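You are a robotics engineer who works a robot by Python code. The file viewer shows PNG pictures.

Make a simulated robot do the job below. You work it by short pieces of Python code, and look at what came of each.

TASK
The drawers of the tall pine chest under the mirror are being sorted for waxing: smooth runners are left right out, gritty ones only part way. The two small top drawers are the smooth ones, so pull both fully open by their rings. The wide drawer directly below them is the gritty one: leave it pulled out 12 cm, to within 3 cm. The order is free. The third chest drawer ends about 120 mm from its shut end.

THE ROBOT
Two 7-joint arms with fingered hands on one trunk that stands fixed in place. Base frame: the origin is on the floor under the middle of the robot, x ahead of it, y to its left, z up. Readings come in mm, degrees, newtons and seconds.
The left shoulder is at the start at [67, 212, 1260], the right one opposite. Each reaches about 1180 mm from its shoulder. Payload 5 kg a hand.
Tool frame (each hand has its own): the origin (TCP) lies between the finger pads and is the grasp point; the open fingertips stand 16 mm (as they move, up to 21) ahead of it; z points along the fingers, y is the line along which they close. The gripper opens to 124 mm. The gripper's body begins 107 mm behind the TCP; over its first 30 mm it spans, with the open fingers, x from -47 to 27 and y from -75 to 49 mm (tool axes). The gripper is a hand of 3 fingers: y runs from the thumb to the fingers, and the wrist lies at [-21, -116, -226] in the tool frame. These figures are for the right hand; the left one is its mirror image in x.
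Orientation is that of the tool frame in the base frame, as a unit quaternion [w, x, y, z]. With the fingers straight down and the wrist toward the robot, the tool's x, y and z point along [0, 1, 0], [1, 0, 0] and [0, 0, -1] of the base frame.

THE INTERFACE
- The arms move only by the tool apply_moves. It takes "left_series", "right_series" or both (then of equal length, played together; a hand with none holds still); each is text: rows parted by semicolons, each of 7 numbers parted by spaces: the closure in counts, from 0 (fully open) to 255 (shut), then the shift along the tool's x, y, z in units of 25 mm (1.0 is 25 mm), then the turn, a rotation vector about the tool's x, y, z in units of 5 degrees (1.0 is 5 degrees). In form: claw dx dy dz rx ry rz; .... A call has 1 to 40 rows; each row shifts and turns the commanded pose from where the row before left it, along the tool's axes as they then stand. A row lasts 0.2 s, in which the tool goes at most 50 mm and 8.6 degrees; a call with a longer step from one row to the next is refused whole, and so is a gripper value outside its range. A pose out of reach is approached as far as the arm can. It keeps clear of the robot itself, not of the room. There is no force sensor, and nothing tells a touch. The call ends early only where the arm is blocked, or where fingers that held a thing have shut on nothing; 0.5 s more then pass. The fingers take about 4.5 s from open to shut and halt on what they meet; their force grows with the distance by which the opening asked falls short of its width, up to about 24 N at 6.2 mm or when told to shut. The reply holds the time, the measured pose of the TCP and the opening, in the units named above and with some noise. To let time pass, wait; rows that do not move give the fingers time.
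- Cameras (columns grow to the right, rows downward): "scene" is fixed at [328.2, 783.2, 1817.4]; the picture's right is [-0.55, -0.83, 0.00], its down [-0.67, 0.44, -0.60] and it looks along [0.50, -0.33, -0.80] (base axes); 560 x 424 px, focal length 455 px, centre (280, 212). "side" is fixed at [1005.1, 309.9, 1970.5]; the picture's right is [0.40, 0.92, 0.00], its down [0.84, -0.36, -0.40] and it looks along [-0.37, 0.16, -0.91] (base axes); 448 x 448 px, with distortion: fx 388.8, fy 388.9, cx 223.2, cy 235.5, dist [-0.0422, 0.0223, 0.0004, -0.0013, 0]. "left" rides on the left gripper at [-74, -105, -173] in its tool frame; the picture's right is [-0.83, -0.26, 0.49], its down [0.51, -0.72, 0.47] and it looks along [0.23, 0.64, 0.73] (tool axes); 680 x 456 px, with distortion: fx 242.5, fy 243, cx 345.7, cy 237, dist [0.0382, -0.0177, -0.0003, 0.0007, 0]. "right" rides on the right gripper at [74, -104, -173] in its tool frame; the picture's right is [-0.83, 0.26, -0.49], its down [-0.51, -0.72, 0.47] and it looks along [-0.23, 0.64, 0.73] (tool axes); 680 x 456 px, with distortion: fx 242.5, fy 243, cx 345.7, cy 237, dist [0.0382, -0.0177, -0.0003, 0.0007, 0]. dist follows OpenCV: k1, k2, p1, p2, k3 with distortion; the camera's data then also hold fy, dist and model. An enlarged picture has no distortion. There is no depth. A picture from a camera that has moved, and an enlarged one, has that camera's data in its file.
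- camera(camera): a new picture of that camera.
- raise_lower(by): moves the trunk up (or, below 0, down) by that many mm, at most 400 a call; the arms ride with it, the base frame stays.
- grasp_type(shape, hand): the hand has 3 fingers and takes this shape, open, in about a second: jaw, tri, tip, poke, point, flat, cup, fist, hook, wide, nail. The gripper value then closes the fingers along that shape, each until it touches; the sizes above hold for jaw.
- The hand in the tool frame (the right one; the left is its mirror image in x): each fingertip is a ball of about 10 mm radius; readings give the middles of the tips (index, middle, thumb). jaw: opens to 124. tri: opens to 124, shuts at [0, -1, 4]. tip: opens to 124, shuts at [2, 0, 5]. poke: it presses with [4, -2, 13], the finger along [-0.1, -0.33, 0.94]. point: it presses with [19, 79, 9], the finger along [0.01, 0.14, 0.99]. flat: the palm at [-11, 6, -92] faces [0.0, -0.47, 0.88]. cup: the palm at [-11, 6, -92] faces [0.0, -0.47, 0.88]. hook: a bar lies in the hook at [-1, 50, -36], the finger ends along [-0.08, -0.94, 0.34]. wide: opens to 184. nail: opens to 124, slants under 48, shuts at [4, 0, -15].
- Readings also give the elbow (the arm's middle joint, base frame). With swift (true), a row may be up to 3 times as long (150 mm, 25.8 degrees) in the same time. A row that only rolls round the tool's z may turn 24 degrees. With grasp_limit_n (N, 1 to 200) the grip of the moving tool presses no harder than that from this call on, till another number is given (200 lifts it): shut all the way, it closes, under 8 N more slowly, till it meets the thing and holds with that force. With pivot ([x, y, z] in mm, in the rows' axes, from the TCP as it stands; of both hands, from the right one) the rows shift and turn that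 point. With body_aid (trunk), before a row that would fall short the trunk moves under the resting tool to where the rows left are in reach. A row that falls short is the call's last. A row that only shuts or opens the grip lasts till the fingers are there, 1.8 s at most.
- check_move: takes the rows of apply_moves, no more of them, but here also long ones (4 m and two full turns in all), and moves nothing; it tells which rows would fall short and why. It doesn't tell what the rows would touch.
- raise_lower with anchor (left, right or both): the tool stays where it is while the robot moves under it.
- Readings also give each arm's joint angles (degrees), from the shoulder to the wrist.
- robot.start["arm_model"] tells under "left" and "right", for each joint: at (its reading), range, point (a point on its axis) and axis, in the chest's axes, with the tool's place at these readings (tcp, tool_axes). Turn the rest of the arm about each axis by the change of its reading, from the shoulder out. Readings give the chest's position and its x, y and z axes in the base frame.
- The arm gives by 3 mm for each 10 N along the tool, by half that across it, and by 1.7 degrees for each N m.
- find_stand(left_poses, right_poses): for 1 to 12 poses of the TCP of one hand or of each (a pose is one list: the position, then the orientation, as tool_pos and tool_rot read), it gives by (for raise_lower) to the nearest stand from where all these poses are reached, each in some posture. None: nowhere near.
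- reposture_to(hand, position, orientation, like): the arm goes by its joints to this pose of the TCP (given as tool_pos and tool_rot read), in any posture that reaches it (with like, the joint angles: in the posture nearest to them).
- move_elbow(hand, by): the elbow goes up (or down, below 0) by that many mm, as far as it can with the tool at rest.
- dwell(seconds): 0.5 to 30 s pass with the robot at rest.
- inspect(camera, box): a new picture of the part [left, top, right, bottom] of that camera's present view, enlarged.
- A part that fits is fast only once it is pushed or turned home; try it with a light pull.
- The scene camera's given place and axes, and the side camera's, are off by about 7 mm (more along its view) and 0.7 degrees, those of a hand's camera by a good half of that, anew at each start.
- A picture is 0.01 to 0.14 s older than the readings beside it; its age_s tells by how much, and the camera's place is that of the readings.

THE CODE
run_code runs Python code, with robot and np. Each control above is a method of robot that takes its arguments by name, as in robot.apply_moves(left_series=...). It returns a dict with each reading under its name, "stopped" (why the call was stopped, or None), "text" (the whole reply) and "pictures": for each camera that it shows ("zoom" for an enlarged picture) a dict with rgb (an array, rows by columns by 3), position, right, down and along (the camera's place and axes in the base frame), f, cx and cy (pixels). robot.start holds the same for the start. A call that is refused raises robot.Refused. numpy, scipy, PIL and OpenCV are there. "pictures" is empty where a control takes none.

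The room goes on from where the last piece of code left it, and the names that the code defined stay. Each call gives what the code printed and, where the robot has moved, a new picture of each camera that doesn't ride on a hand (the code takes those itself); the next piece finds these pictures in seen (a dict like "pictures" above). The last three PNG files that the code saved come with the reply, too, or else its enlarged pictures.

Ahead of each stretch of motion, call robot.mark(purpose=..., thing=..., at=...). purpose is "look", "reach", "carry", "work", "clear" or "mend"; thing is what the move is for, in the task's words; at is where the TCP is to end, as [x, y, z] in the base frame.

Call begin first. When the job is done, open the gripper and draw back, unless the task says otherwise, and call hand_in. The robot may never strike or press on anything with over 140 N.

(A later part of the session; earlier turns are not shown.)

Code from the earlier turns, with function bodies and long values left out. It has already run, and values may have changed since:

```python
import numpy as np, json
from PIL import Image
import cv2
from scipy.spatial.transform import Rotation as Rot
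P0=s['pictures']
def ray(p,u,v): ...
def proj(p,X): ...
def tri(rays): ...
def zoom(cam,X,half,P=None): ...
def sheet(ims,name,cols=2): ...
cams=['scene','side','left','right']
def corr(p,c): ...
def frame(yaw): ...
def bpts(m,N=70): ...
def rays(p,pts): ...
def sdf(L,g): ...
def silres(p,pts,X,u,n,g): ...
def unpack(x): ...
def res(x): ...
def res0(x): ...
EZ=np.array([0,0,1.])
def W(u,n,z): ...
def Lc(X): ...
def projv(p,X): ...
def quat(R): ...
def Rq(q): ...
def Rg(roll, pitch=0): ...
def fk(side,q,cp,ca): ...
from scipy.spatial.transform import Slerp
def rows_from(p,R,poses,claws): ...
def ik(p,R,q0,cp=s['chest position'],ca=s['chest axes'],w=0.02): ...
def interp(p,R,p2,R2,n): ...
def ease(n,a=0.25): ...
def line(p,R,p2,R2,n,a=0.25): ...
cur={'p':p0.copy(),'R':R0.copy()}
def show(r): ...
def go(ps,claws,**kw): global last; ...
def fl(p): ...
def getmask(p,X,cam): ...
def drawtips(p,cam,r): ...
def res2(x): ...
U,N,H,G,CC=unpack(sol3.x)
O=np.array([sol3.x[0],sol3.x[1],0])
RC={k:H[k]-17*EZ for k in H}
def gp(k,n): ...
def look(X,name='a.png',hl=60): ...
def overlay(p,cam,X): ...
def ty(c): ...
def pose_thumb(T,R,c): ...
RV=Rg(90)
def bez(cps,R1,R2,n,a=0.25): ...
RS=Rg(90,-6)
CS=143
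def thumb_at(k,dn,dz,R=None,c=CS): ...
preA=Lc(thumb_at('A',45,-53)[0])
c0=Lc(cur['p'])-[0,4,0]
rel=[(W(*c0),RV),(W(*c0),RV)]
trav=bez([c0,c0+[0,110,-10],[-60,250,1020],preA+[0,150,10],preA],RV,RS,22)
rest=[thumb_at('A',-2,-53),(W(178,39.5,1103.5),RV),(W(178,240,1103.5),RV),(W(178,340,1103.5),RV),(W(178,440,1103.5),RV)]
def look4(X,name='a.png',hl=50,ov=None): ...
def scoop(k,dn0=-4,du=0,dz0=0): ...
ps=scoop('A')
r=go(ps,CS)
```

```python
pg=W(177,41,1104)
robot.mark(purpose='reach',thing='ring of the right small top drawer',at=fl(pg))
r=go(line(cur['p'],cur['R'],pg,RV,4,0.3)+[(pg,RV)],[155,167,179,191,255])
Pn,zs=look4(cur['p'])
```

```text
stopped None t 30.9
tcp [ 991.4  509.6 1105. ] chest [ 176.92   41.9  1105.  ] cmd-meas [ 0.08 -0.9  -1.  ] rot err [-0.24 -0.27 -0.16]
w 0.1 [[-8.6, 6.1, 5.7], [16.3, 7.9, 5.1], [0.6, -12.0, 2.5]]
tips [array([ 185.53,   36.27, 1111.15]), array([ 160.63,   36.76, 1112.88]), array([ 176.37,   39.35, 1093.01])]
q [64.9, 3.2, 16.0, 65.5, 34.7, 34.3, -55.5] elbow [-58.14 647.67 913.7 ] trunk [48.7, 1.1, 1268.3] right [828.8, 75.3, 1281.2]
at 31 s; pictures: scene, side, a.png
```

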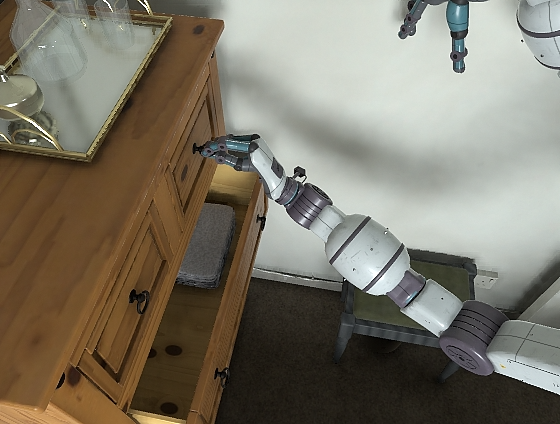

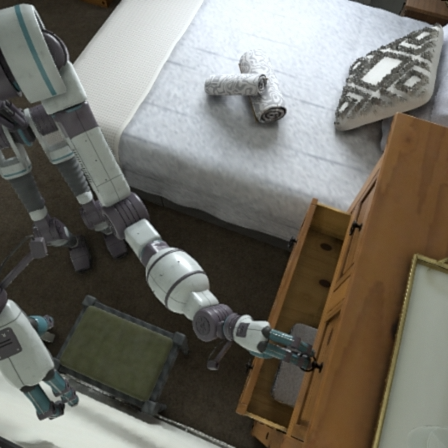

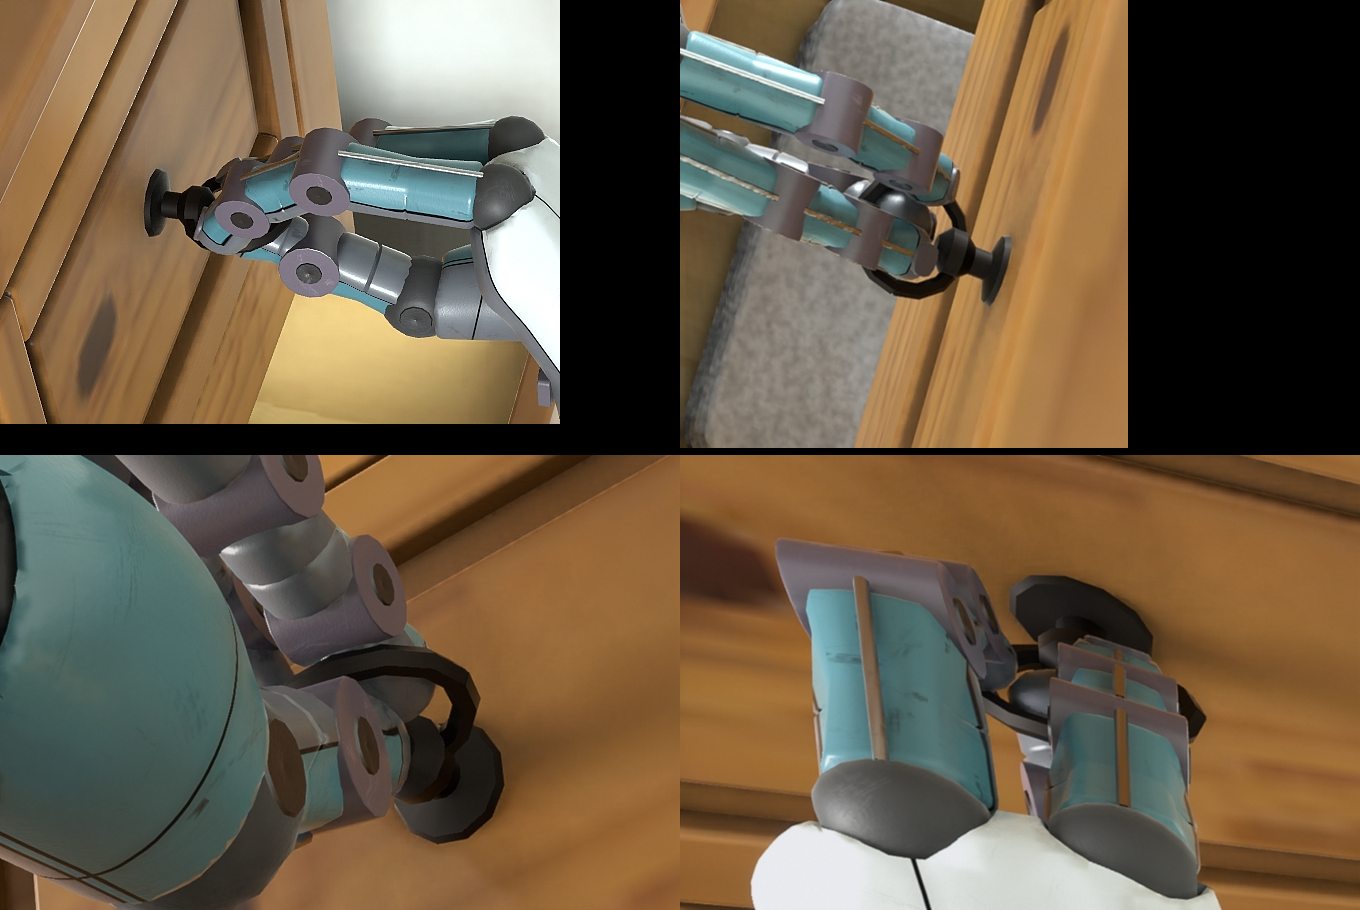

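```python
X,e=tri([ray(corr(P0['scene'],CC['scene']),43,406),ray(corr(P0['side'],CC['side']),397,114)]);print(Lc(X),e)
zt=X[2]
uu,nn=np.meshgrid(np.arange(-550,550,1.25),np.arange(-600,100,1.25))
X=O+uu[...,None]*U+nn[...,None]*N+zt*EZ
ims=[]
for c in ['left']:
    mx,my=projv(corr(P0[c],CC[c]),X);im=cv2.remap(P0[c]['rgb'],mx,my,cv2.INTER_CUBIC).copy()
    for t in range(-500,100,100): y=int((t+600)/1.25);cv2.line(im,(0,y),(900,y),(0,255,255),1);cv2.putText(im,str(t),(2,y-2),0,0.4,(255,255,255))
    ims.append(im)
sheet(ims,'rect.png',1)
```

```text
[-401.13   24.17 1270.73] [2.9, 2.9]
at 31 s; pictures: rect.png
```

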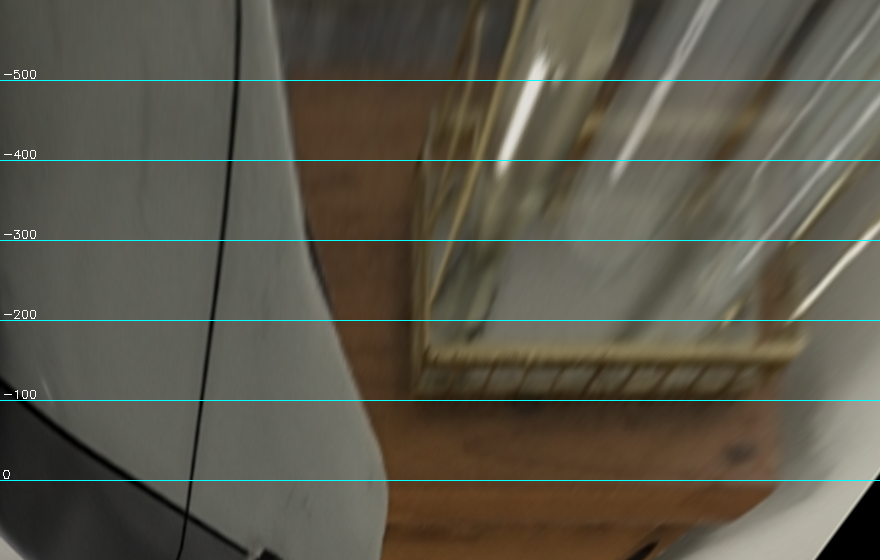

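```python
pe=W(177,41+180,1103.5)
robot.mark(purpose='work',thing='right small top drawer',at=fl(pe))
r=go(line(cur['p'],RV,pe,RV,17,0.25),255)
Pn,zs=look4(cur['p'])
Image.fromarray(Pn['right']['rgb']).resize((1360,912),Image.LANCZOS).save('r.png')
```

```text
stopped None t 35.2
tcp [ 865.   384.7 1106. ] chest [ 175.48  219.6  1106.  ] cmd-meas [ 1.52  1.4  -2.5 ] rot err [-0.11  0.06 -0.04]
w 0.1 [[-8.0, 2.1, 3.2], [14.6, 5.5, 5.6], [1.2, -7.9, 1.8]]
tips [array([ 183.48,  216.39, 1108.11]), array([ 160.87,  214.02, 1111.5 ]), array([ 174.29,  217.78, 1098.1 ])]
q [47.3, 3.0, 0.3, 93.8, 65.0, 39.7, -86.5] elbow [-136.47  735.97  829.7 ] trunk [48.6, 1.4, 1268.4] right [828.6, 75.6, 1281.2]
at 35 s; pictures: scene, side, a.png, r.png
```

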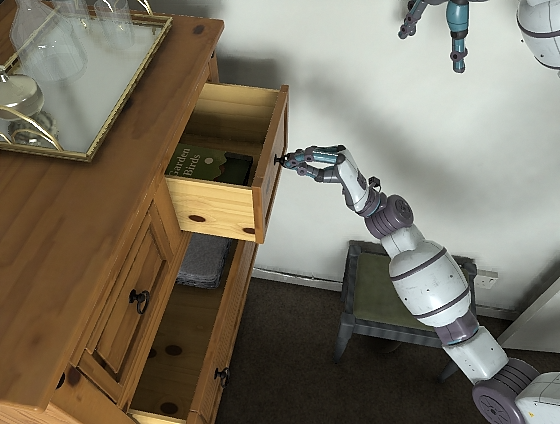

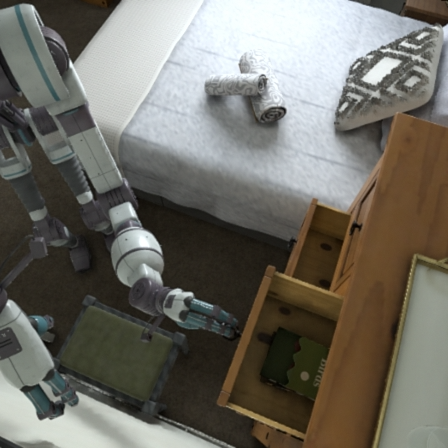

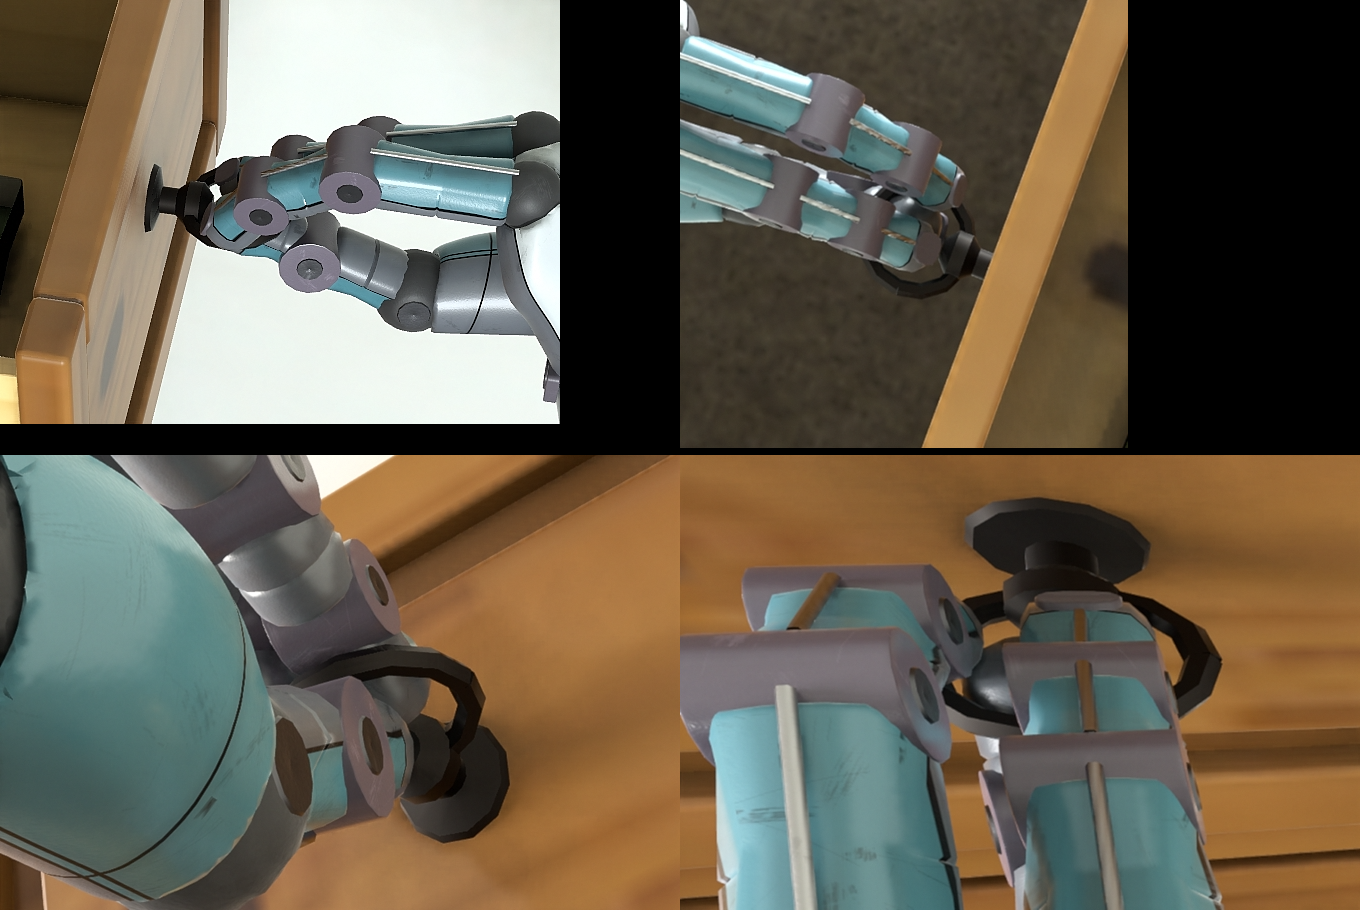

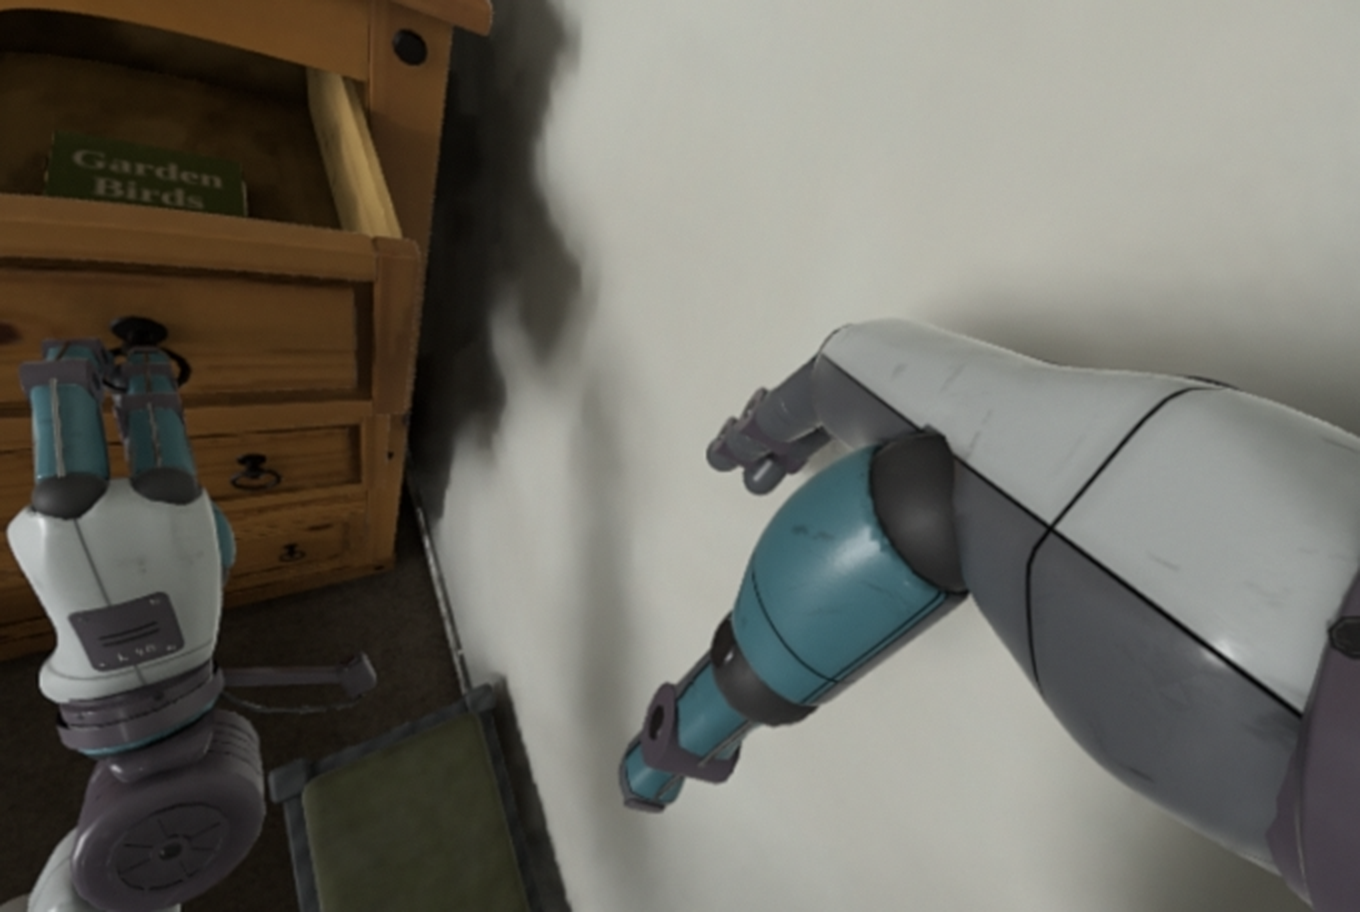

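```python
def patch():
    im=robot.camera(camera='left')['pictures']['left']['rgb'][270:330,340:400].astype(float)
    return im[...,0]/im[...,0].mean()
ref=patch()
robot.mark(purpose='work',thing='right small top drawer',at=fl(W(177,380,1103.5)))
for i in range(10):
    p=cur['p'].copy()
    r=robot.apply_moves(left_series=rows_from(p,RV,[(p+N*11,RV),(p+N*22,RV)],[255,255]));cur['p']=p+N*22;last=r
    lag=Lc(cur['p'])-Lc(r['left_tool_pos']);cc=np.corrcoef(ref.ravel(),patch().ravel())[0,1]
    print(Lc(r['left_tool_pos']),lag,r['left_gripper_width'],r['left_fingertips'],round(cc,2),r['stopped'])
    if lag[1]>5 or r['stopped'] or cc<0.6: break
show(last)
Pn,zs=look4(cur['p'])
Image.fromarray(Pn['right']['rgb']).resize((1360,912),Image.LANCZOS).save('r.png')
```

```text
[ 175.08  243.71 1105.8 ] [ 1.92 -0.71 -2.3 ] 0.1 [[-9.2, 3.8, 4.5], [14.6, 5.5, 5.6], [1.2, -7.9, 1.8]] 1.0 None
[ 176.24  264.29 1106.5 ] [ 0.76  0.71 -3.  ] 0.1 [[-9.2, 3.8, 4.5], [14.6, 5.5, 5.6], [1.2, -7.9, 1.8]] 1.0 None
[ 175.2  286.2 1106.2] [ 1.8  0.8 -2.7] 0.1 [[-9.2, 3.8, 4.5], [14.6, 5.5, 5.6], [1.2, -7.9, 1.8]] 1.0 None
[ 176.07  310.18 1106.2 ] [ 0.93 -1.18 -2.7 ] 0.1 [[-8.1, 2.9, 5.1], [14.6, 5.5, 5.6], [1.2, -7.9, 1.8]] 1.0 None
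[ 176.38  330.05 1106.8 ] [ 0.62  0.95 -3.3 ] 0.1 [[-8.1, 2.9, 5.1], [14.6, 5.5, 5.6], [1.2, -7.9, 1.8]] 1.0 None
[ 176.62  351.4  1106.  ] [ 0.38  1.6  -2.5 ] 0.1 [[-8.1, 2.9, 5.1], [14.6, 5.5, 5.6], [1.2, -7.9, 1.8]] 0.99 None
[ 175.59  367.1  1103.9 ] [ 1.41  7.9  -0.4 ] 0.1 [[-8.1, 2.9, 5.1], [15.4, 6.8, 6.2], [1.2, -7.9, 1.8]] 0.99 None
stopped None t 41.5
tcp [ 761.   280.1 1103.9] chest [ 175.59  367.1  1103.9 ] cmd-meas [ 1.41  7.9  -0.4 ] rot err [-0.11  0.27 -0.04]
w 0.1 [[-8.1, 2.9, 5.1], [15.4, 6.8, 6.2], [1.2, -7.9, 1.8]]
tips [array([ 183.67,  361.97, 1106.82]), array([ 160.16,  360.98, 1110.7 ]), array([ 174.39,  365.29, 1096.  ])]
q [39.7, 12.2, -20.0, 109.5, 79.5, 59.2, -103.5] elbow [-227.19  735.84  813.1 ] trunk [51.6, 0.8, 1267.8] right [830.8, 75.3, 1279.3]
at 42 s; pictures: scene, side, a.png, r.png
```

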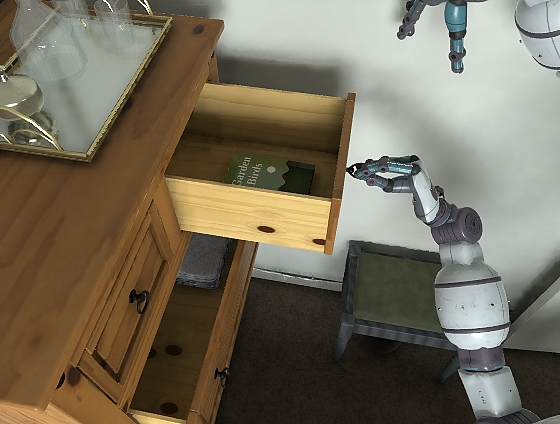

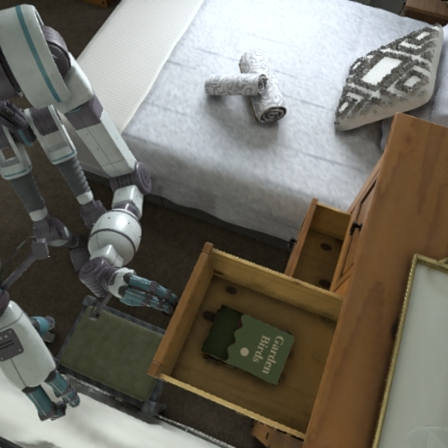

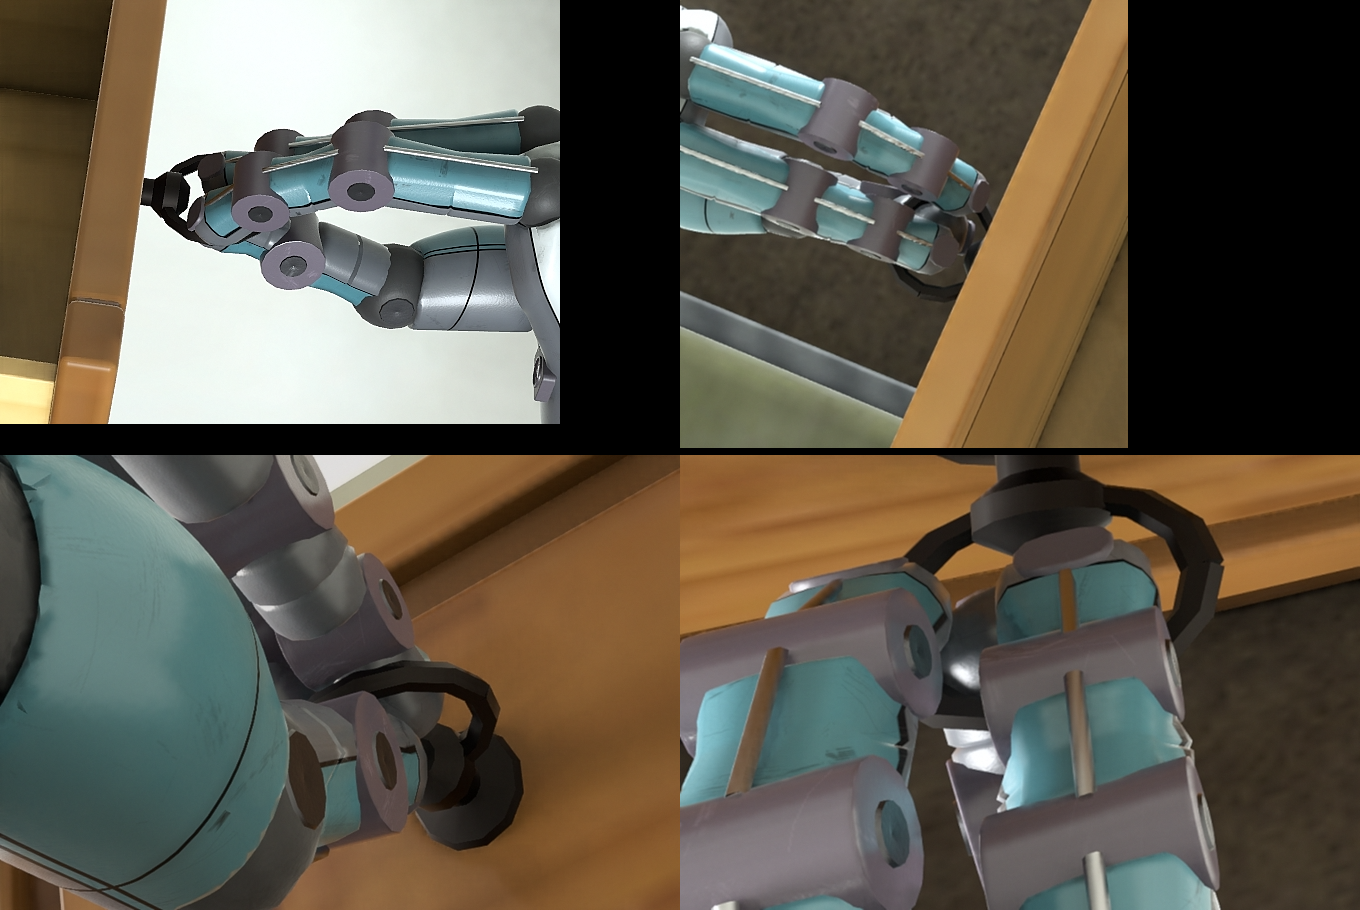

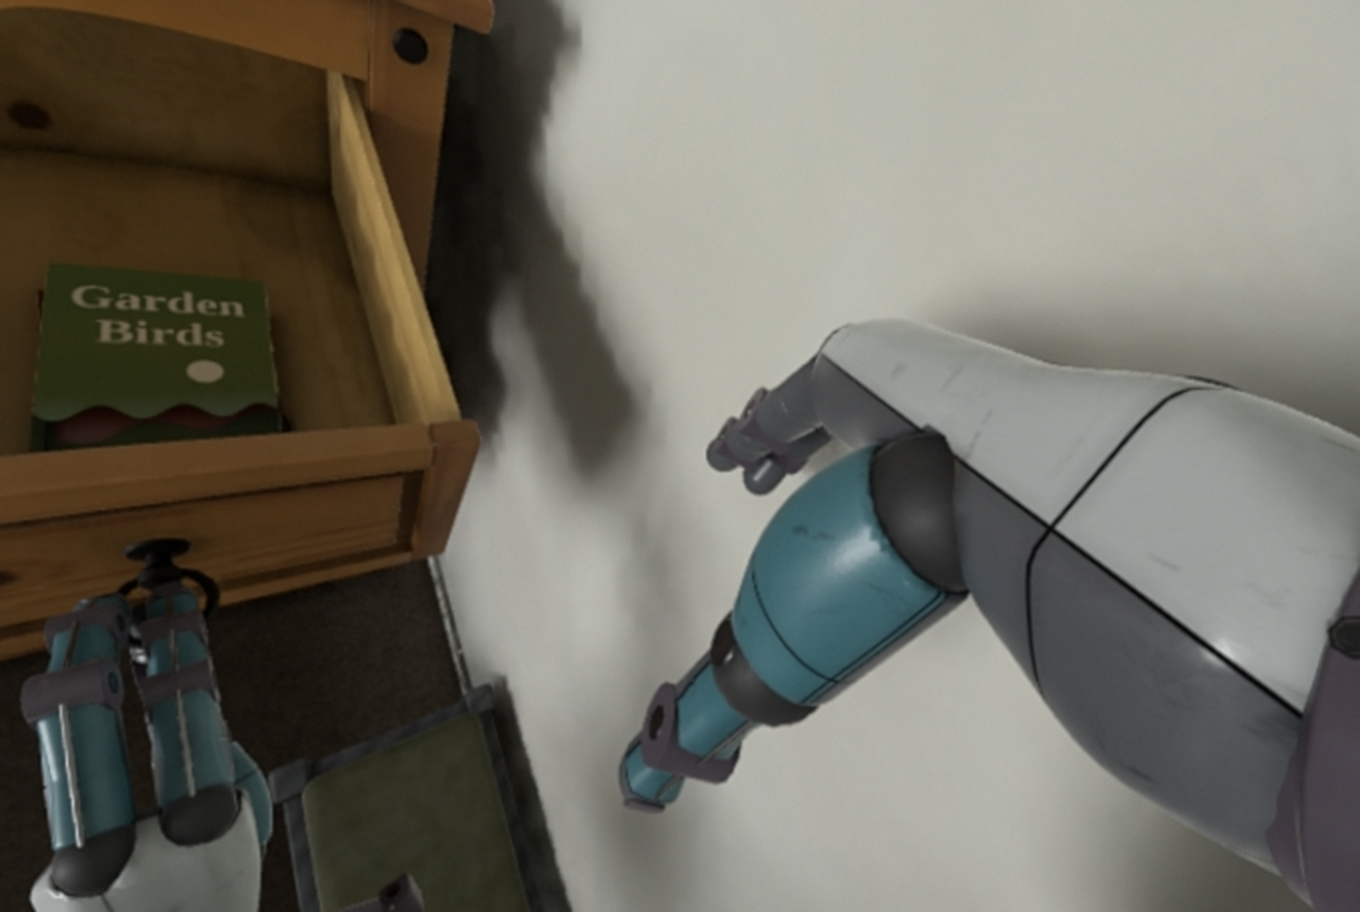

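```python
o,d=ray(corr(Pn['right'],CC['right']),165.5,95);o=Lc(o);d=np.array([d@U,d@N,d[2]])
print('back corner',o+d*(1005-o[2])/d[2])
def front(k,n):
    return zoom('scene',W(30 if k=='A' else -30,n,1187),36)
f1=front('A',325)
r=go([(cur['p']+N*6,RV)],255)
f2=front('A',325)
g=lambda f:cv2.cvtColor(f['rgb'],cv2.COLOR_RGB2GRAY).astype(np.float32)
print('shift px',cv2.phaseCorrelate(cv2.GaussianBlur(g(f1),(0,0),2),cv2.GaussianBlur(g(f2),(0,0),2)),'px/mm',f1['f']/np.linalg.norm(W(30,325,1187)-f1['position']))
sheet([f1['rgb'],f2['rgb'],np.clip(np.abs(f1['rgb'].astype(int)-f2['rgb'])*3,0,255).astype(np.uint8)],'a.png')
```

```text
back corner [ 316.93 -104.32 1005.  ]
stopped None t 42.2
tcp [ 760.4  278.1 1102.5] chest [ 176.58  368.94 1102.5 ] cmd-meas [ 0.42 12.06  1.  ] rot err [-0.03  0.24 -0.07]
w 0.1 [[-9.0, 3.6, 3.1], [15.4, 6.8, 6.2], [0.9, -9.1, 2.4]]
tips [array([ 185.56,  365.8 , 1106.11]), array([ 161.14,  362.81, 1109.28]), array([ 175.68,  366.54, 1093.4 ])]
q [39.5, 12.0, -20.0, 109.7, 79.3, 59.3, -103.5] elbow [-226.13  739.31  812.9 ] trunk [51.0, 2.8, 1268.8] right [832.0, 75.8, 1278.9]
shift px ((0.1066699580451882, 0.2575735632838132), 0.5203517134542819) px/mm 3.287123154617483
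at 42 s; pictures: scene, side, a.png
```

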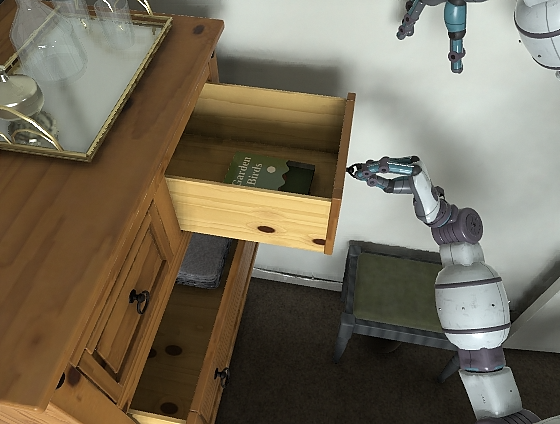

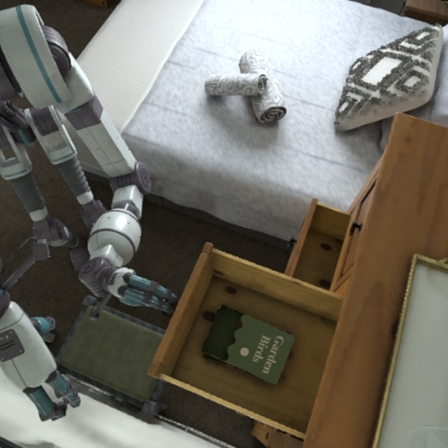

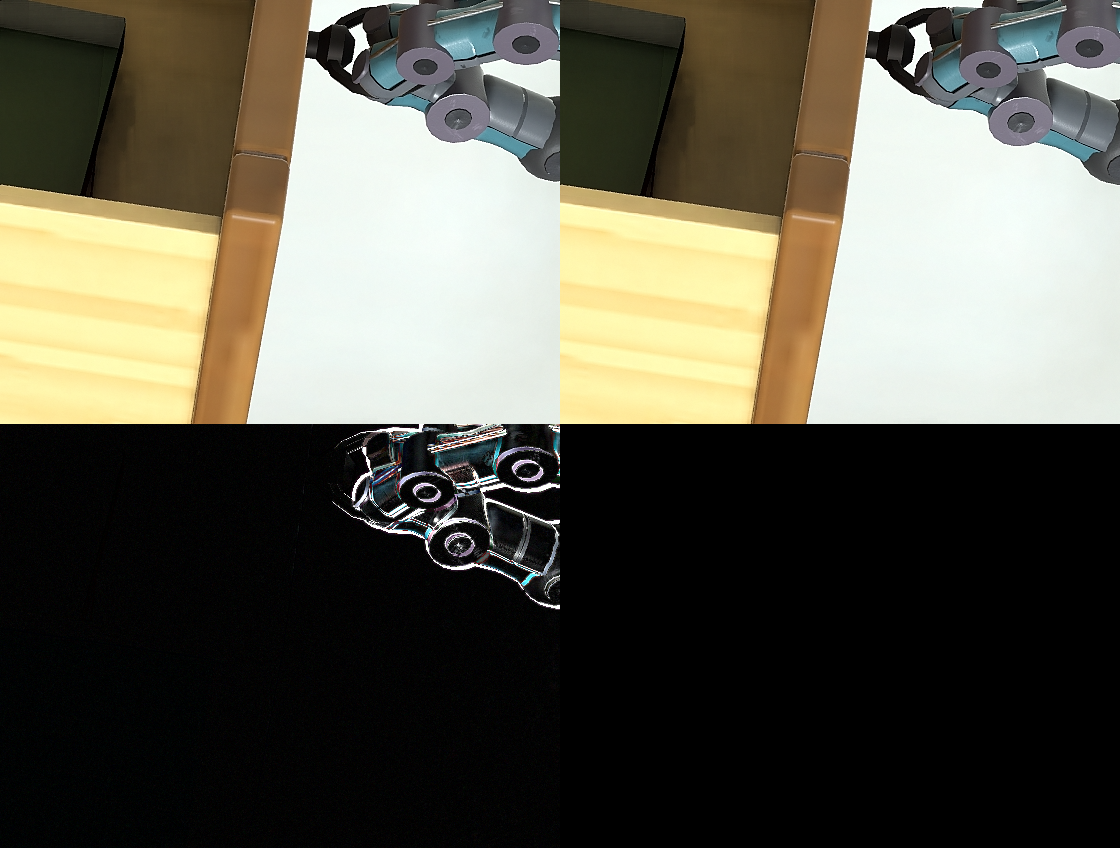

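```python
c0=np.array([177,369,1103.5])
rel=[(W(*c0),RV),(W(*c0),RV)]
preB=Lc(thumb_at('B',45,-53)[0])
trav=bez([c0,c0+[0,90,-4],[60,450,1098],[-184,470,1092],preB+[0,260,2],preB],RV,RS,22)
for p,R in trav: print(Lc(p).round())
rest=[thumb_at('B',-4,-53),(W(-185,41,1104),RV),(W(-185,240,1104),RV),(W(-185,380,1104),RV),(W(-185,420,1104),RV),(W(-185,460,1104),RV)]
print(robot.check_move(left_series=rows_from(cur['p'],cur['R'],rel+trav+rest,[CS]*30))['text'])
```

```text
[ 177.  375. 1103.]
[ 175.  386. 1103.]
[ 168.  402. 1102.]
[ 149.  419. 1101.]
[ 118.  432. 1100.]
[  79.  438. 1098.]
[  39.  439. 1097.]
[  -1.  434. 1096.]
[ -40.  424. 1094.]
[ -77.  408. 1093.]
[-110.  385. 1091.]
[-136.  356. 1090.]
[-156.  320. 1088.]
[-169.  282. 1087.]
[-177.  243. 1086.]
[-181.  203. 1086.]
[-183.  163. 1085.]
[-184.  130. 1084.]
[-184.  105. 1084.]
[-184.   86. 1084.]
[-184.   75. 1084.]
[-184.   69. 1084.]
every row is in reach
left fingertips at the last pose, as now bent (base frame): [[447.0, 467.0, 1107.0], [433.0, 484.0, 1111.0], [440.0, 472.0, 1095.0]]
at 42 s; pictures: scene, side
```

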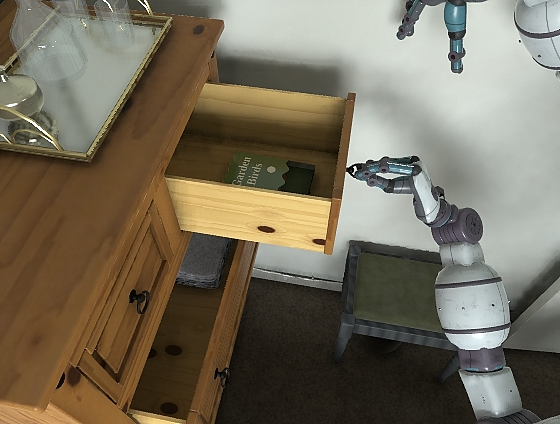

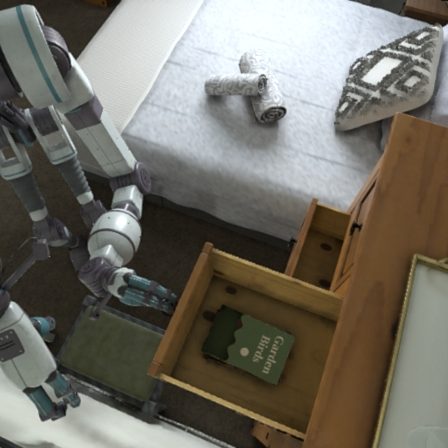

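```python
robot.mark(purpose='clear',thing='ring of the right small top drawer',at=fl(rel[-1][0]))
r=go(rel,[250,165])
if r['left_gripper_width']>35 and not r['stopped']:
    robot.mark(purpose='reach',thing='ring of the left small top drawer',at=fl(trav[-1][0]))
    r=go(trav,CS)
f3=front('A',325)
sheet([f2['rgb'],f3['rgb']],'b.png')
Pn,zs=look(RC['B']+30*N,hl=50)
sheet([drawtips(overlay(zs[c],c,H['B']),c,last) for c in zs],'a.png')
```

```text
stopped None t 44.1
tcp [ 760.5  279.2 1106. ] chest [ 175.87  368.09 1106.  ] cmd-meas [ 1.13  0.91 -2.5 ] rot err [ 0.13  0.06 -0.32]
w 44.5 [[-8.6, 30.3, 5.1], [15.4, 32.6, 5.0], [-0.4, -33.4, 3.3]]
tips [array([ 184.3 ,  362.91, 1136.34]), array([ 160.29,  363.03, 1138.5 ]), array([ 176.45,  364.87, 1072.6 ])]
q [39.6, 12.0, -19.7, 109.5, 79.7, 58.9, -103.4] elbow [-225.78  738.82  812.6 ] trunk [49.6, -0.0, 1267.6] right [829.2, 74.9, 1281.0]
stopped None t 48.8
tcp [ 713.7  745.8 1083.4] chest [-186.52   70.47 1083.4 ] cmd-meas [ 2.2  -1.04  0.52] rot err [ 0.05 -0.07 -0.18]
w 52.8 [[-7.6, 37.2, 4.5], [15.2, 37.2, 5.0], [-0.3, -37.4, 3.5]]
tips [array([-179.03,   69.86, 1120.89]), array([-201.83,   69.33, 1120.87]), array([-186.1 ,   63.11, 1046.57])]
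q [26.5, 47.5, 3.6, 90.2, 85.3, 54.5, -56.6] elbow [-488.86  624.97  934.9 ] trunk [49.5, -0.0, 1267.8] right [829.3, 74.7, 1280.8]
at 49 s; pictures: scene, side, b.png, a.png
```

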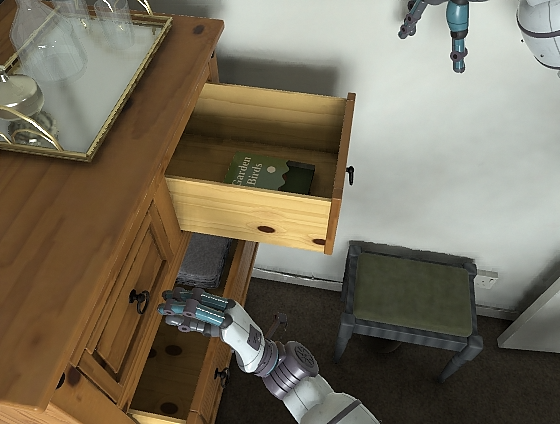

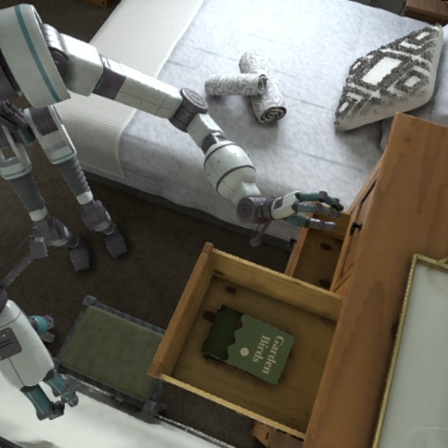

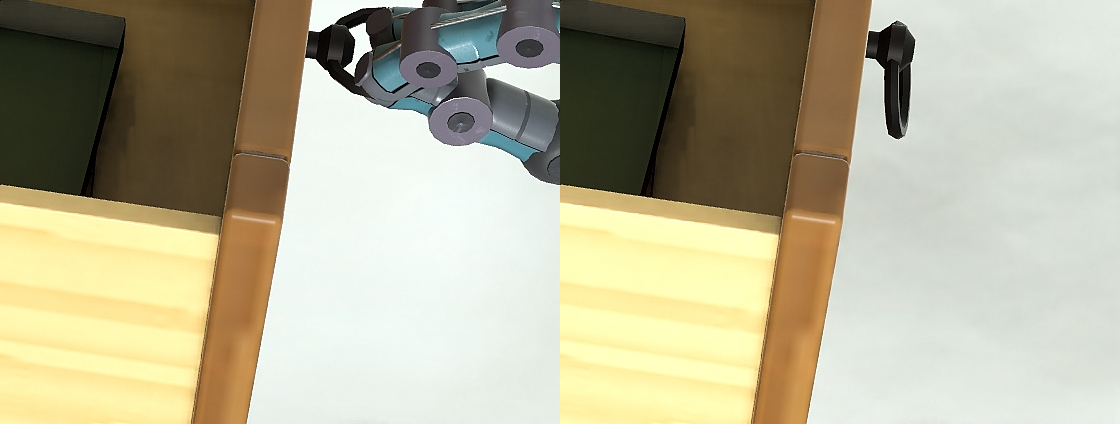

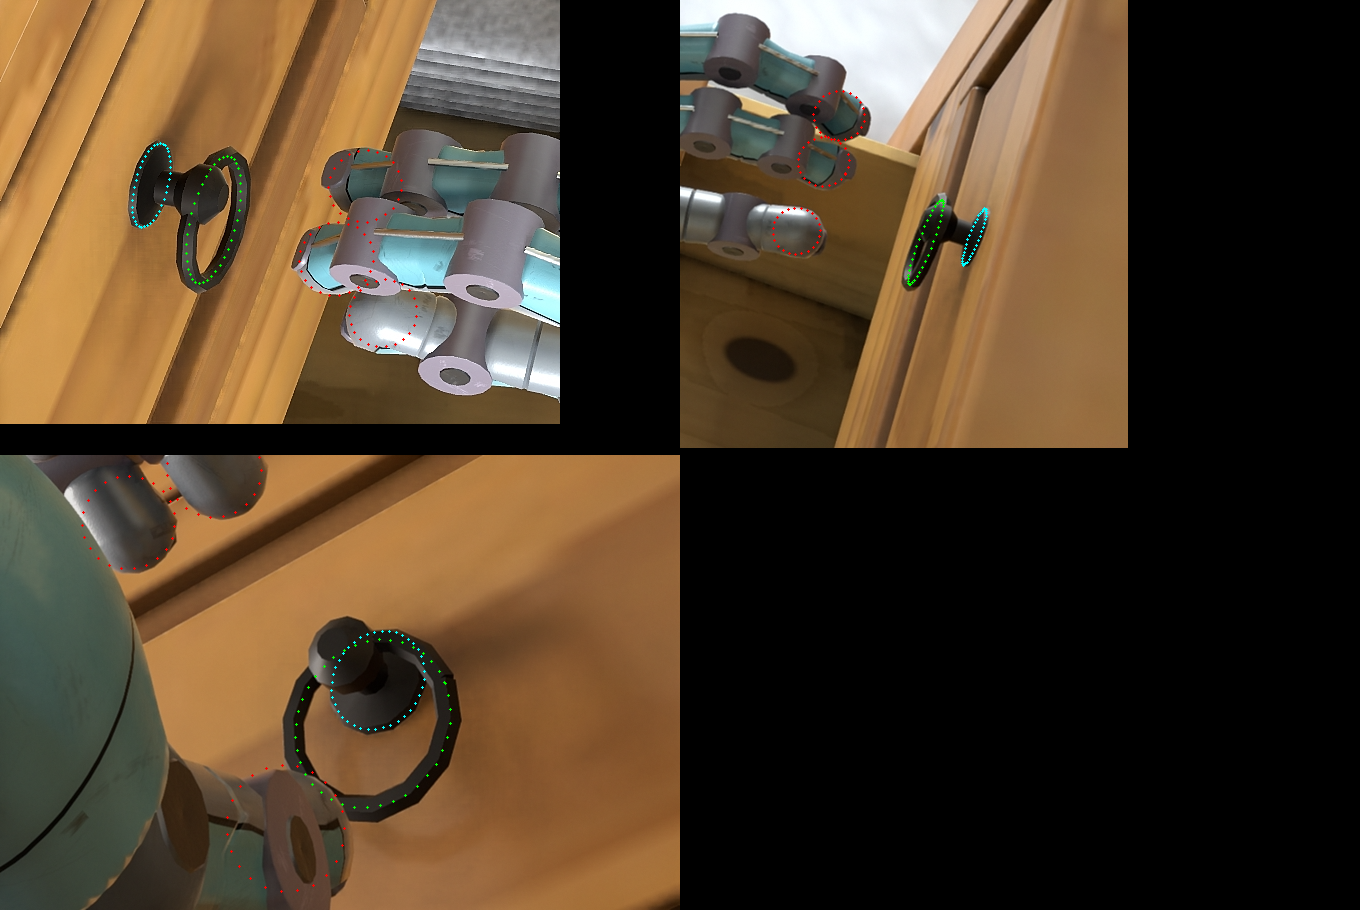

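```python
ps=scoop('B',dn0=-4.5,du=2,dz0=0.5)
robot.mark(purpose='reach',thing='ring of the left small top drawer',at=fl(ps[-1][0]))
r=go(ps,CS)
Pn,zs=look(RC['B']+30*N,hl=50)
```

```text
stopped None t 51.8
tcp [ 738.4  766.  1106.3] chest [-183.27   38.73 1106.3 ] cmd-meas [0.95 0.2  0.12] rot err [ 0.19  0.1  -0.05]
w 54.4 [[-7.6, 37.2, 4.5], [15.2, 37.2, 5.0], [-0.3, -37.4, 3.5]]
tips [array([-175.71,   38.  , 1143.77]), array([-198.51,   37.55, 1143.8 ]), array([-182.94,   31.46, 1069.45])]
q [31.1, 48.7, 2.4, 86.8, 86.1, 52.2, -56.2] elbow [-472.2   601.32  951.9 ] trunk [49.4, -0.1, 1267.6] right [829.1, 74.6, 1280.9]
at 52 s; pictures: scene, side, a.png
```

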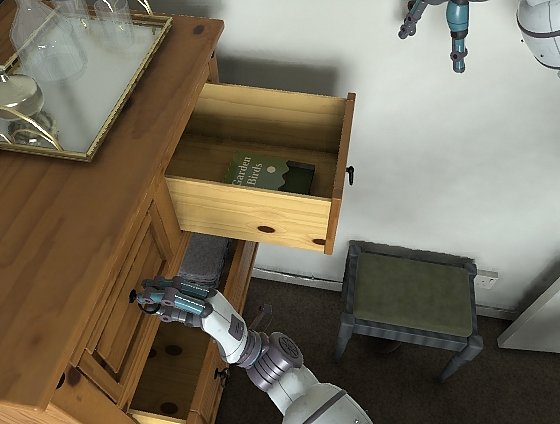

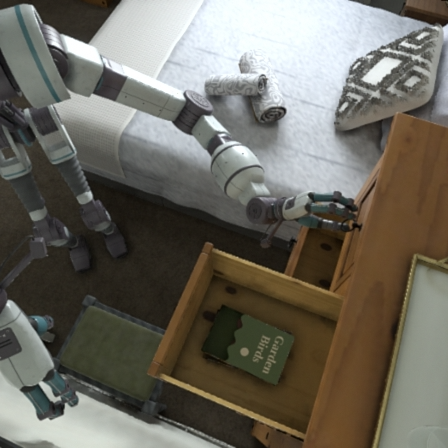

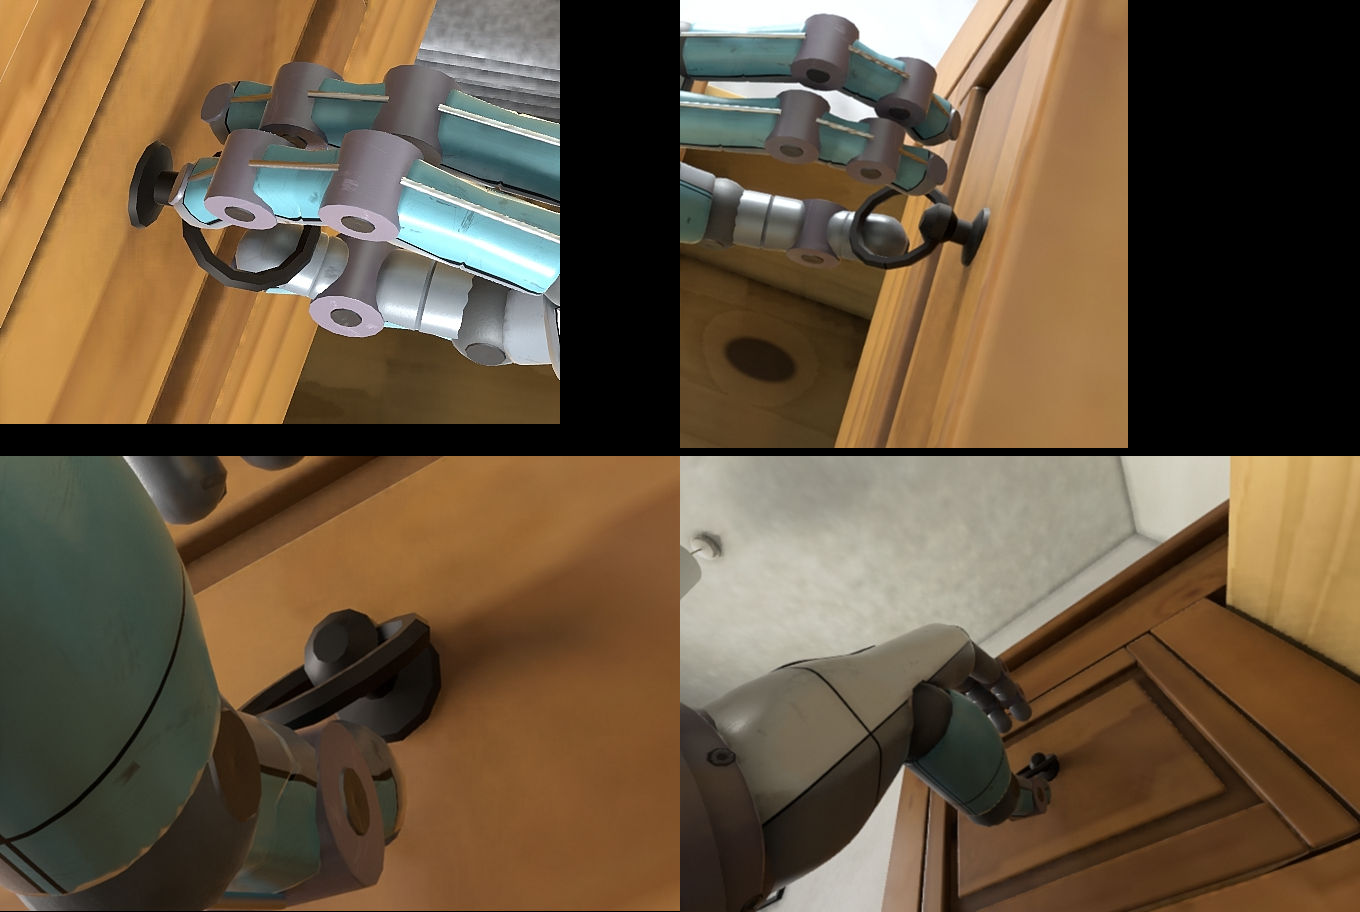

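```python
pg=W(-183,40.5,1104.5)
robot.mark(purpose='reach',thing='ring of the left small top drawer',at=fl(pg))
r=go(line(cur['p'],cur['R'],pg,RV,4,0.3)+[(pg,RV)],[155,167,179,191,255])
Pn,zs=look(cur['p'],hl=50)
pull=line(pg,RV,W(-184,375,1104.5),RV,30,0.25)
print(robot.check_move(left_series=rows_from(cur['p'],cur['R'],pull+[(W(-184,455,1104.5),RV)],[255]*31))['text'])
```

```text
stopped None t 55.5
tcp [ 736.9  767.3 1106.5] chest [-185.25   38.86 1106.5 ] cmd-meas [ 2.25  1.64 -2.  ] rot err [-0.24  0.24 -0.16]
w 0.0 [[-9.7, 3.0, 3.8], [15.6, 5.4, 4.7], [0.1, -6.4, 2.5]]
tips [array([-175.58,   35.04, 1109.54]), array([-200.89,   34.25, 1111.88]), array([-185.34,   36.34, 1100.11])]
q [29.7, 48.0, 5.6, 90.6, 94.1, 47.4, -64.0] elbow [-478.01  611.07  946.5 ] trunk [49.4, -0.1, 1267.7] right [829.1, 74.7, 1280.8]
every row is in reach
left fingertips at the last pose, as now bent (base frame): [[455.0, 467.0, 1107.0], [437.0, 487.0, 1111.0], [446.0, 473.0, 1098.0]]
at 56 s; pictures: scene, side, a.png
```

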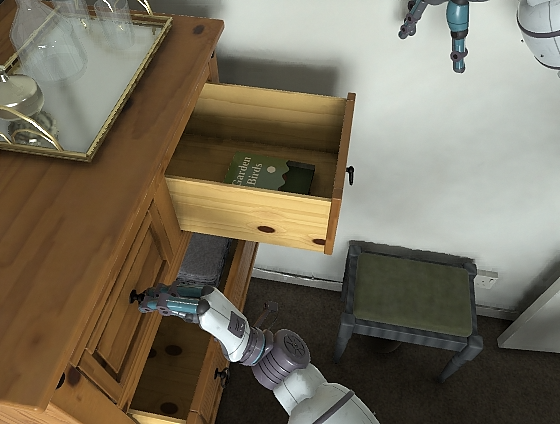

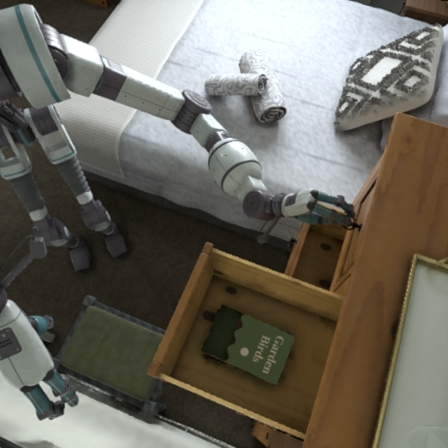

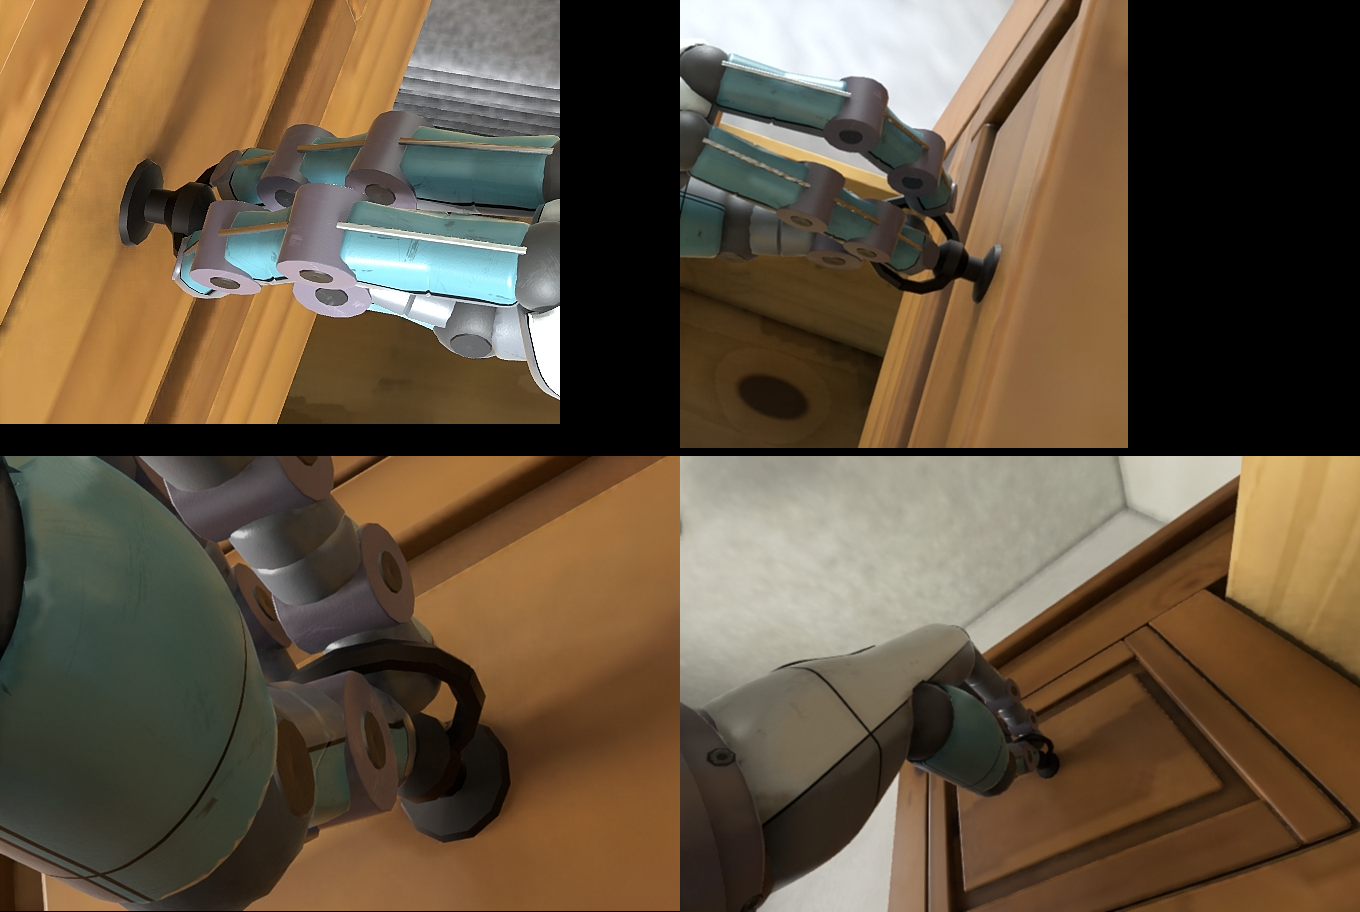

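```python
robot.mark(purpose='work',thing='left small top drawer',at=fl(pull[-1][0]))
r=go(pull,255)
Pn,zs=look(cur['p'],hl=50)
fb=zoom('scene',W(0,325,1187),36);fs=zoom('side',W(0,325,1187),36)
sheet([fb['rgb'],fs['rgb']],'b.png')
```

```text
stopped None t 62.1
tcp [ 506.4  535.  1104.3] chest [-184.68  366.12 1104.3 ] cmd-meas [0.68 8.88 0.2 ] rot err [-0.35  0.34 -0.21]
w 0.0 [[-11.2, 3.1, 3.4], [15.6, 6.7, 5.9], [0.2, -7.4, 1.7]]
tips [array([-173.51,  362.67, 1107.46]), array([-200.34,  360.35, 1110.98]), array([-184.86,  364.37, 1096.91])]
q [-3.5, 34.5, 12.9, 135.2, 92.9, 58.8, -85.1] elbow [-576.18  817.76  903.8 ] trunk [50.2, 1.6, 1268.8] right [829.9, 75.2, 1280.9]
at 62 s; pictures: scene, side, a.png, b.png
```

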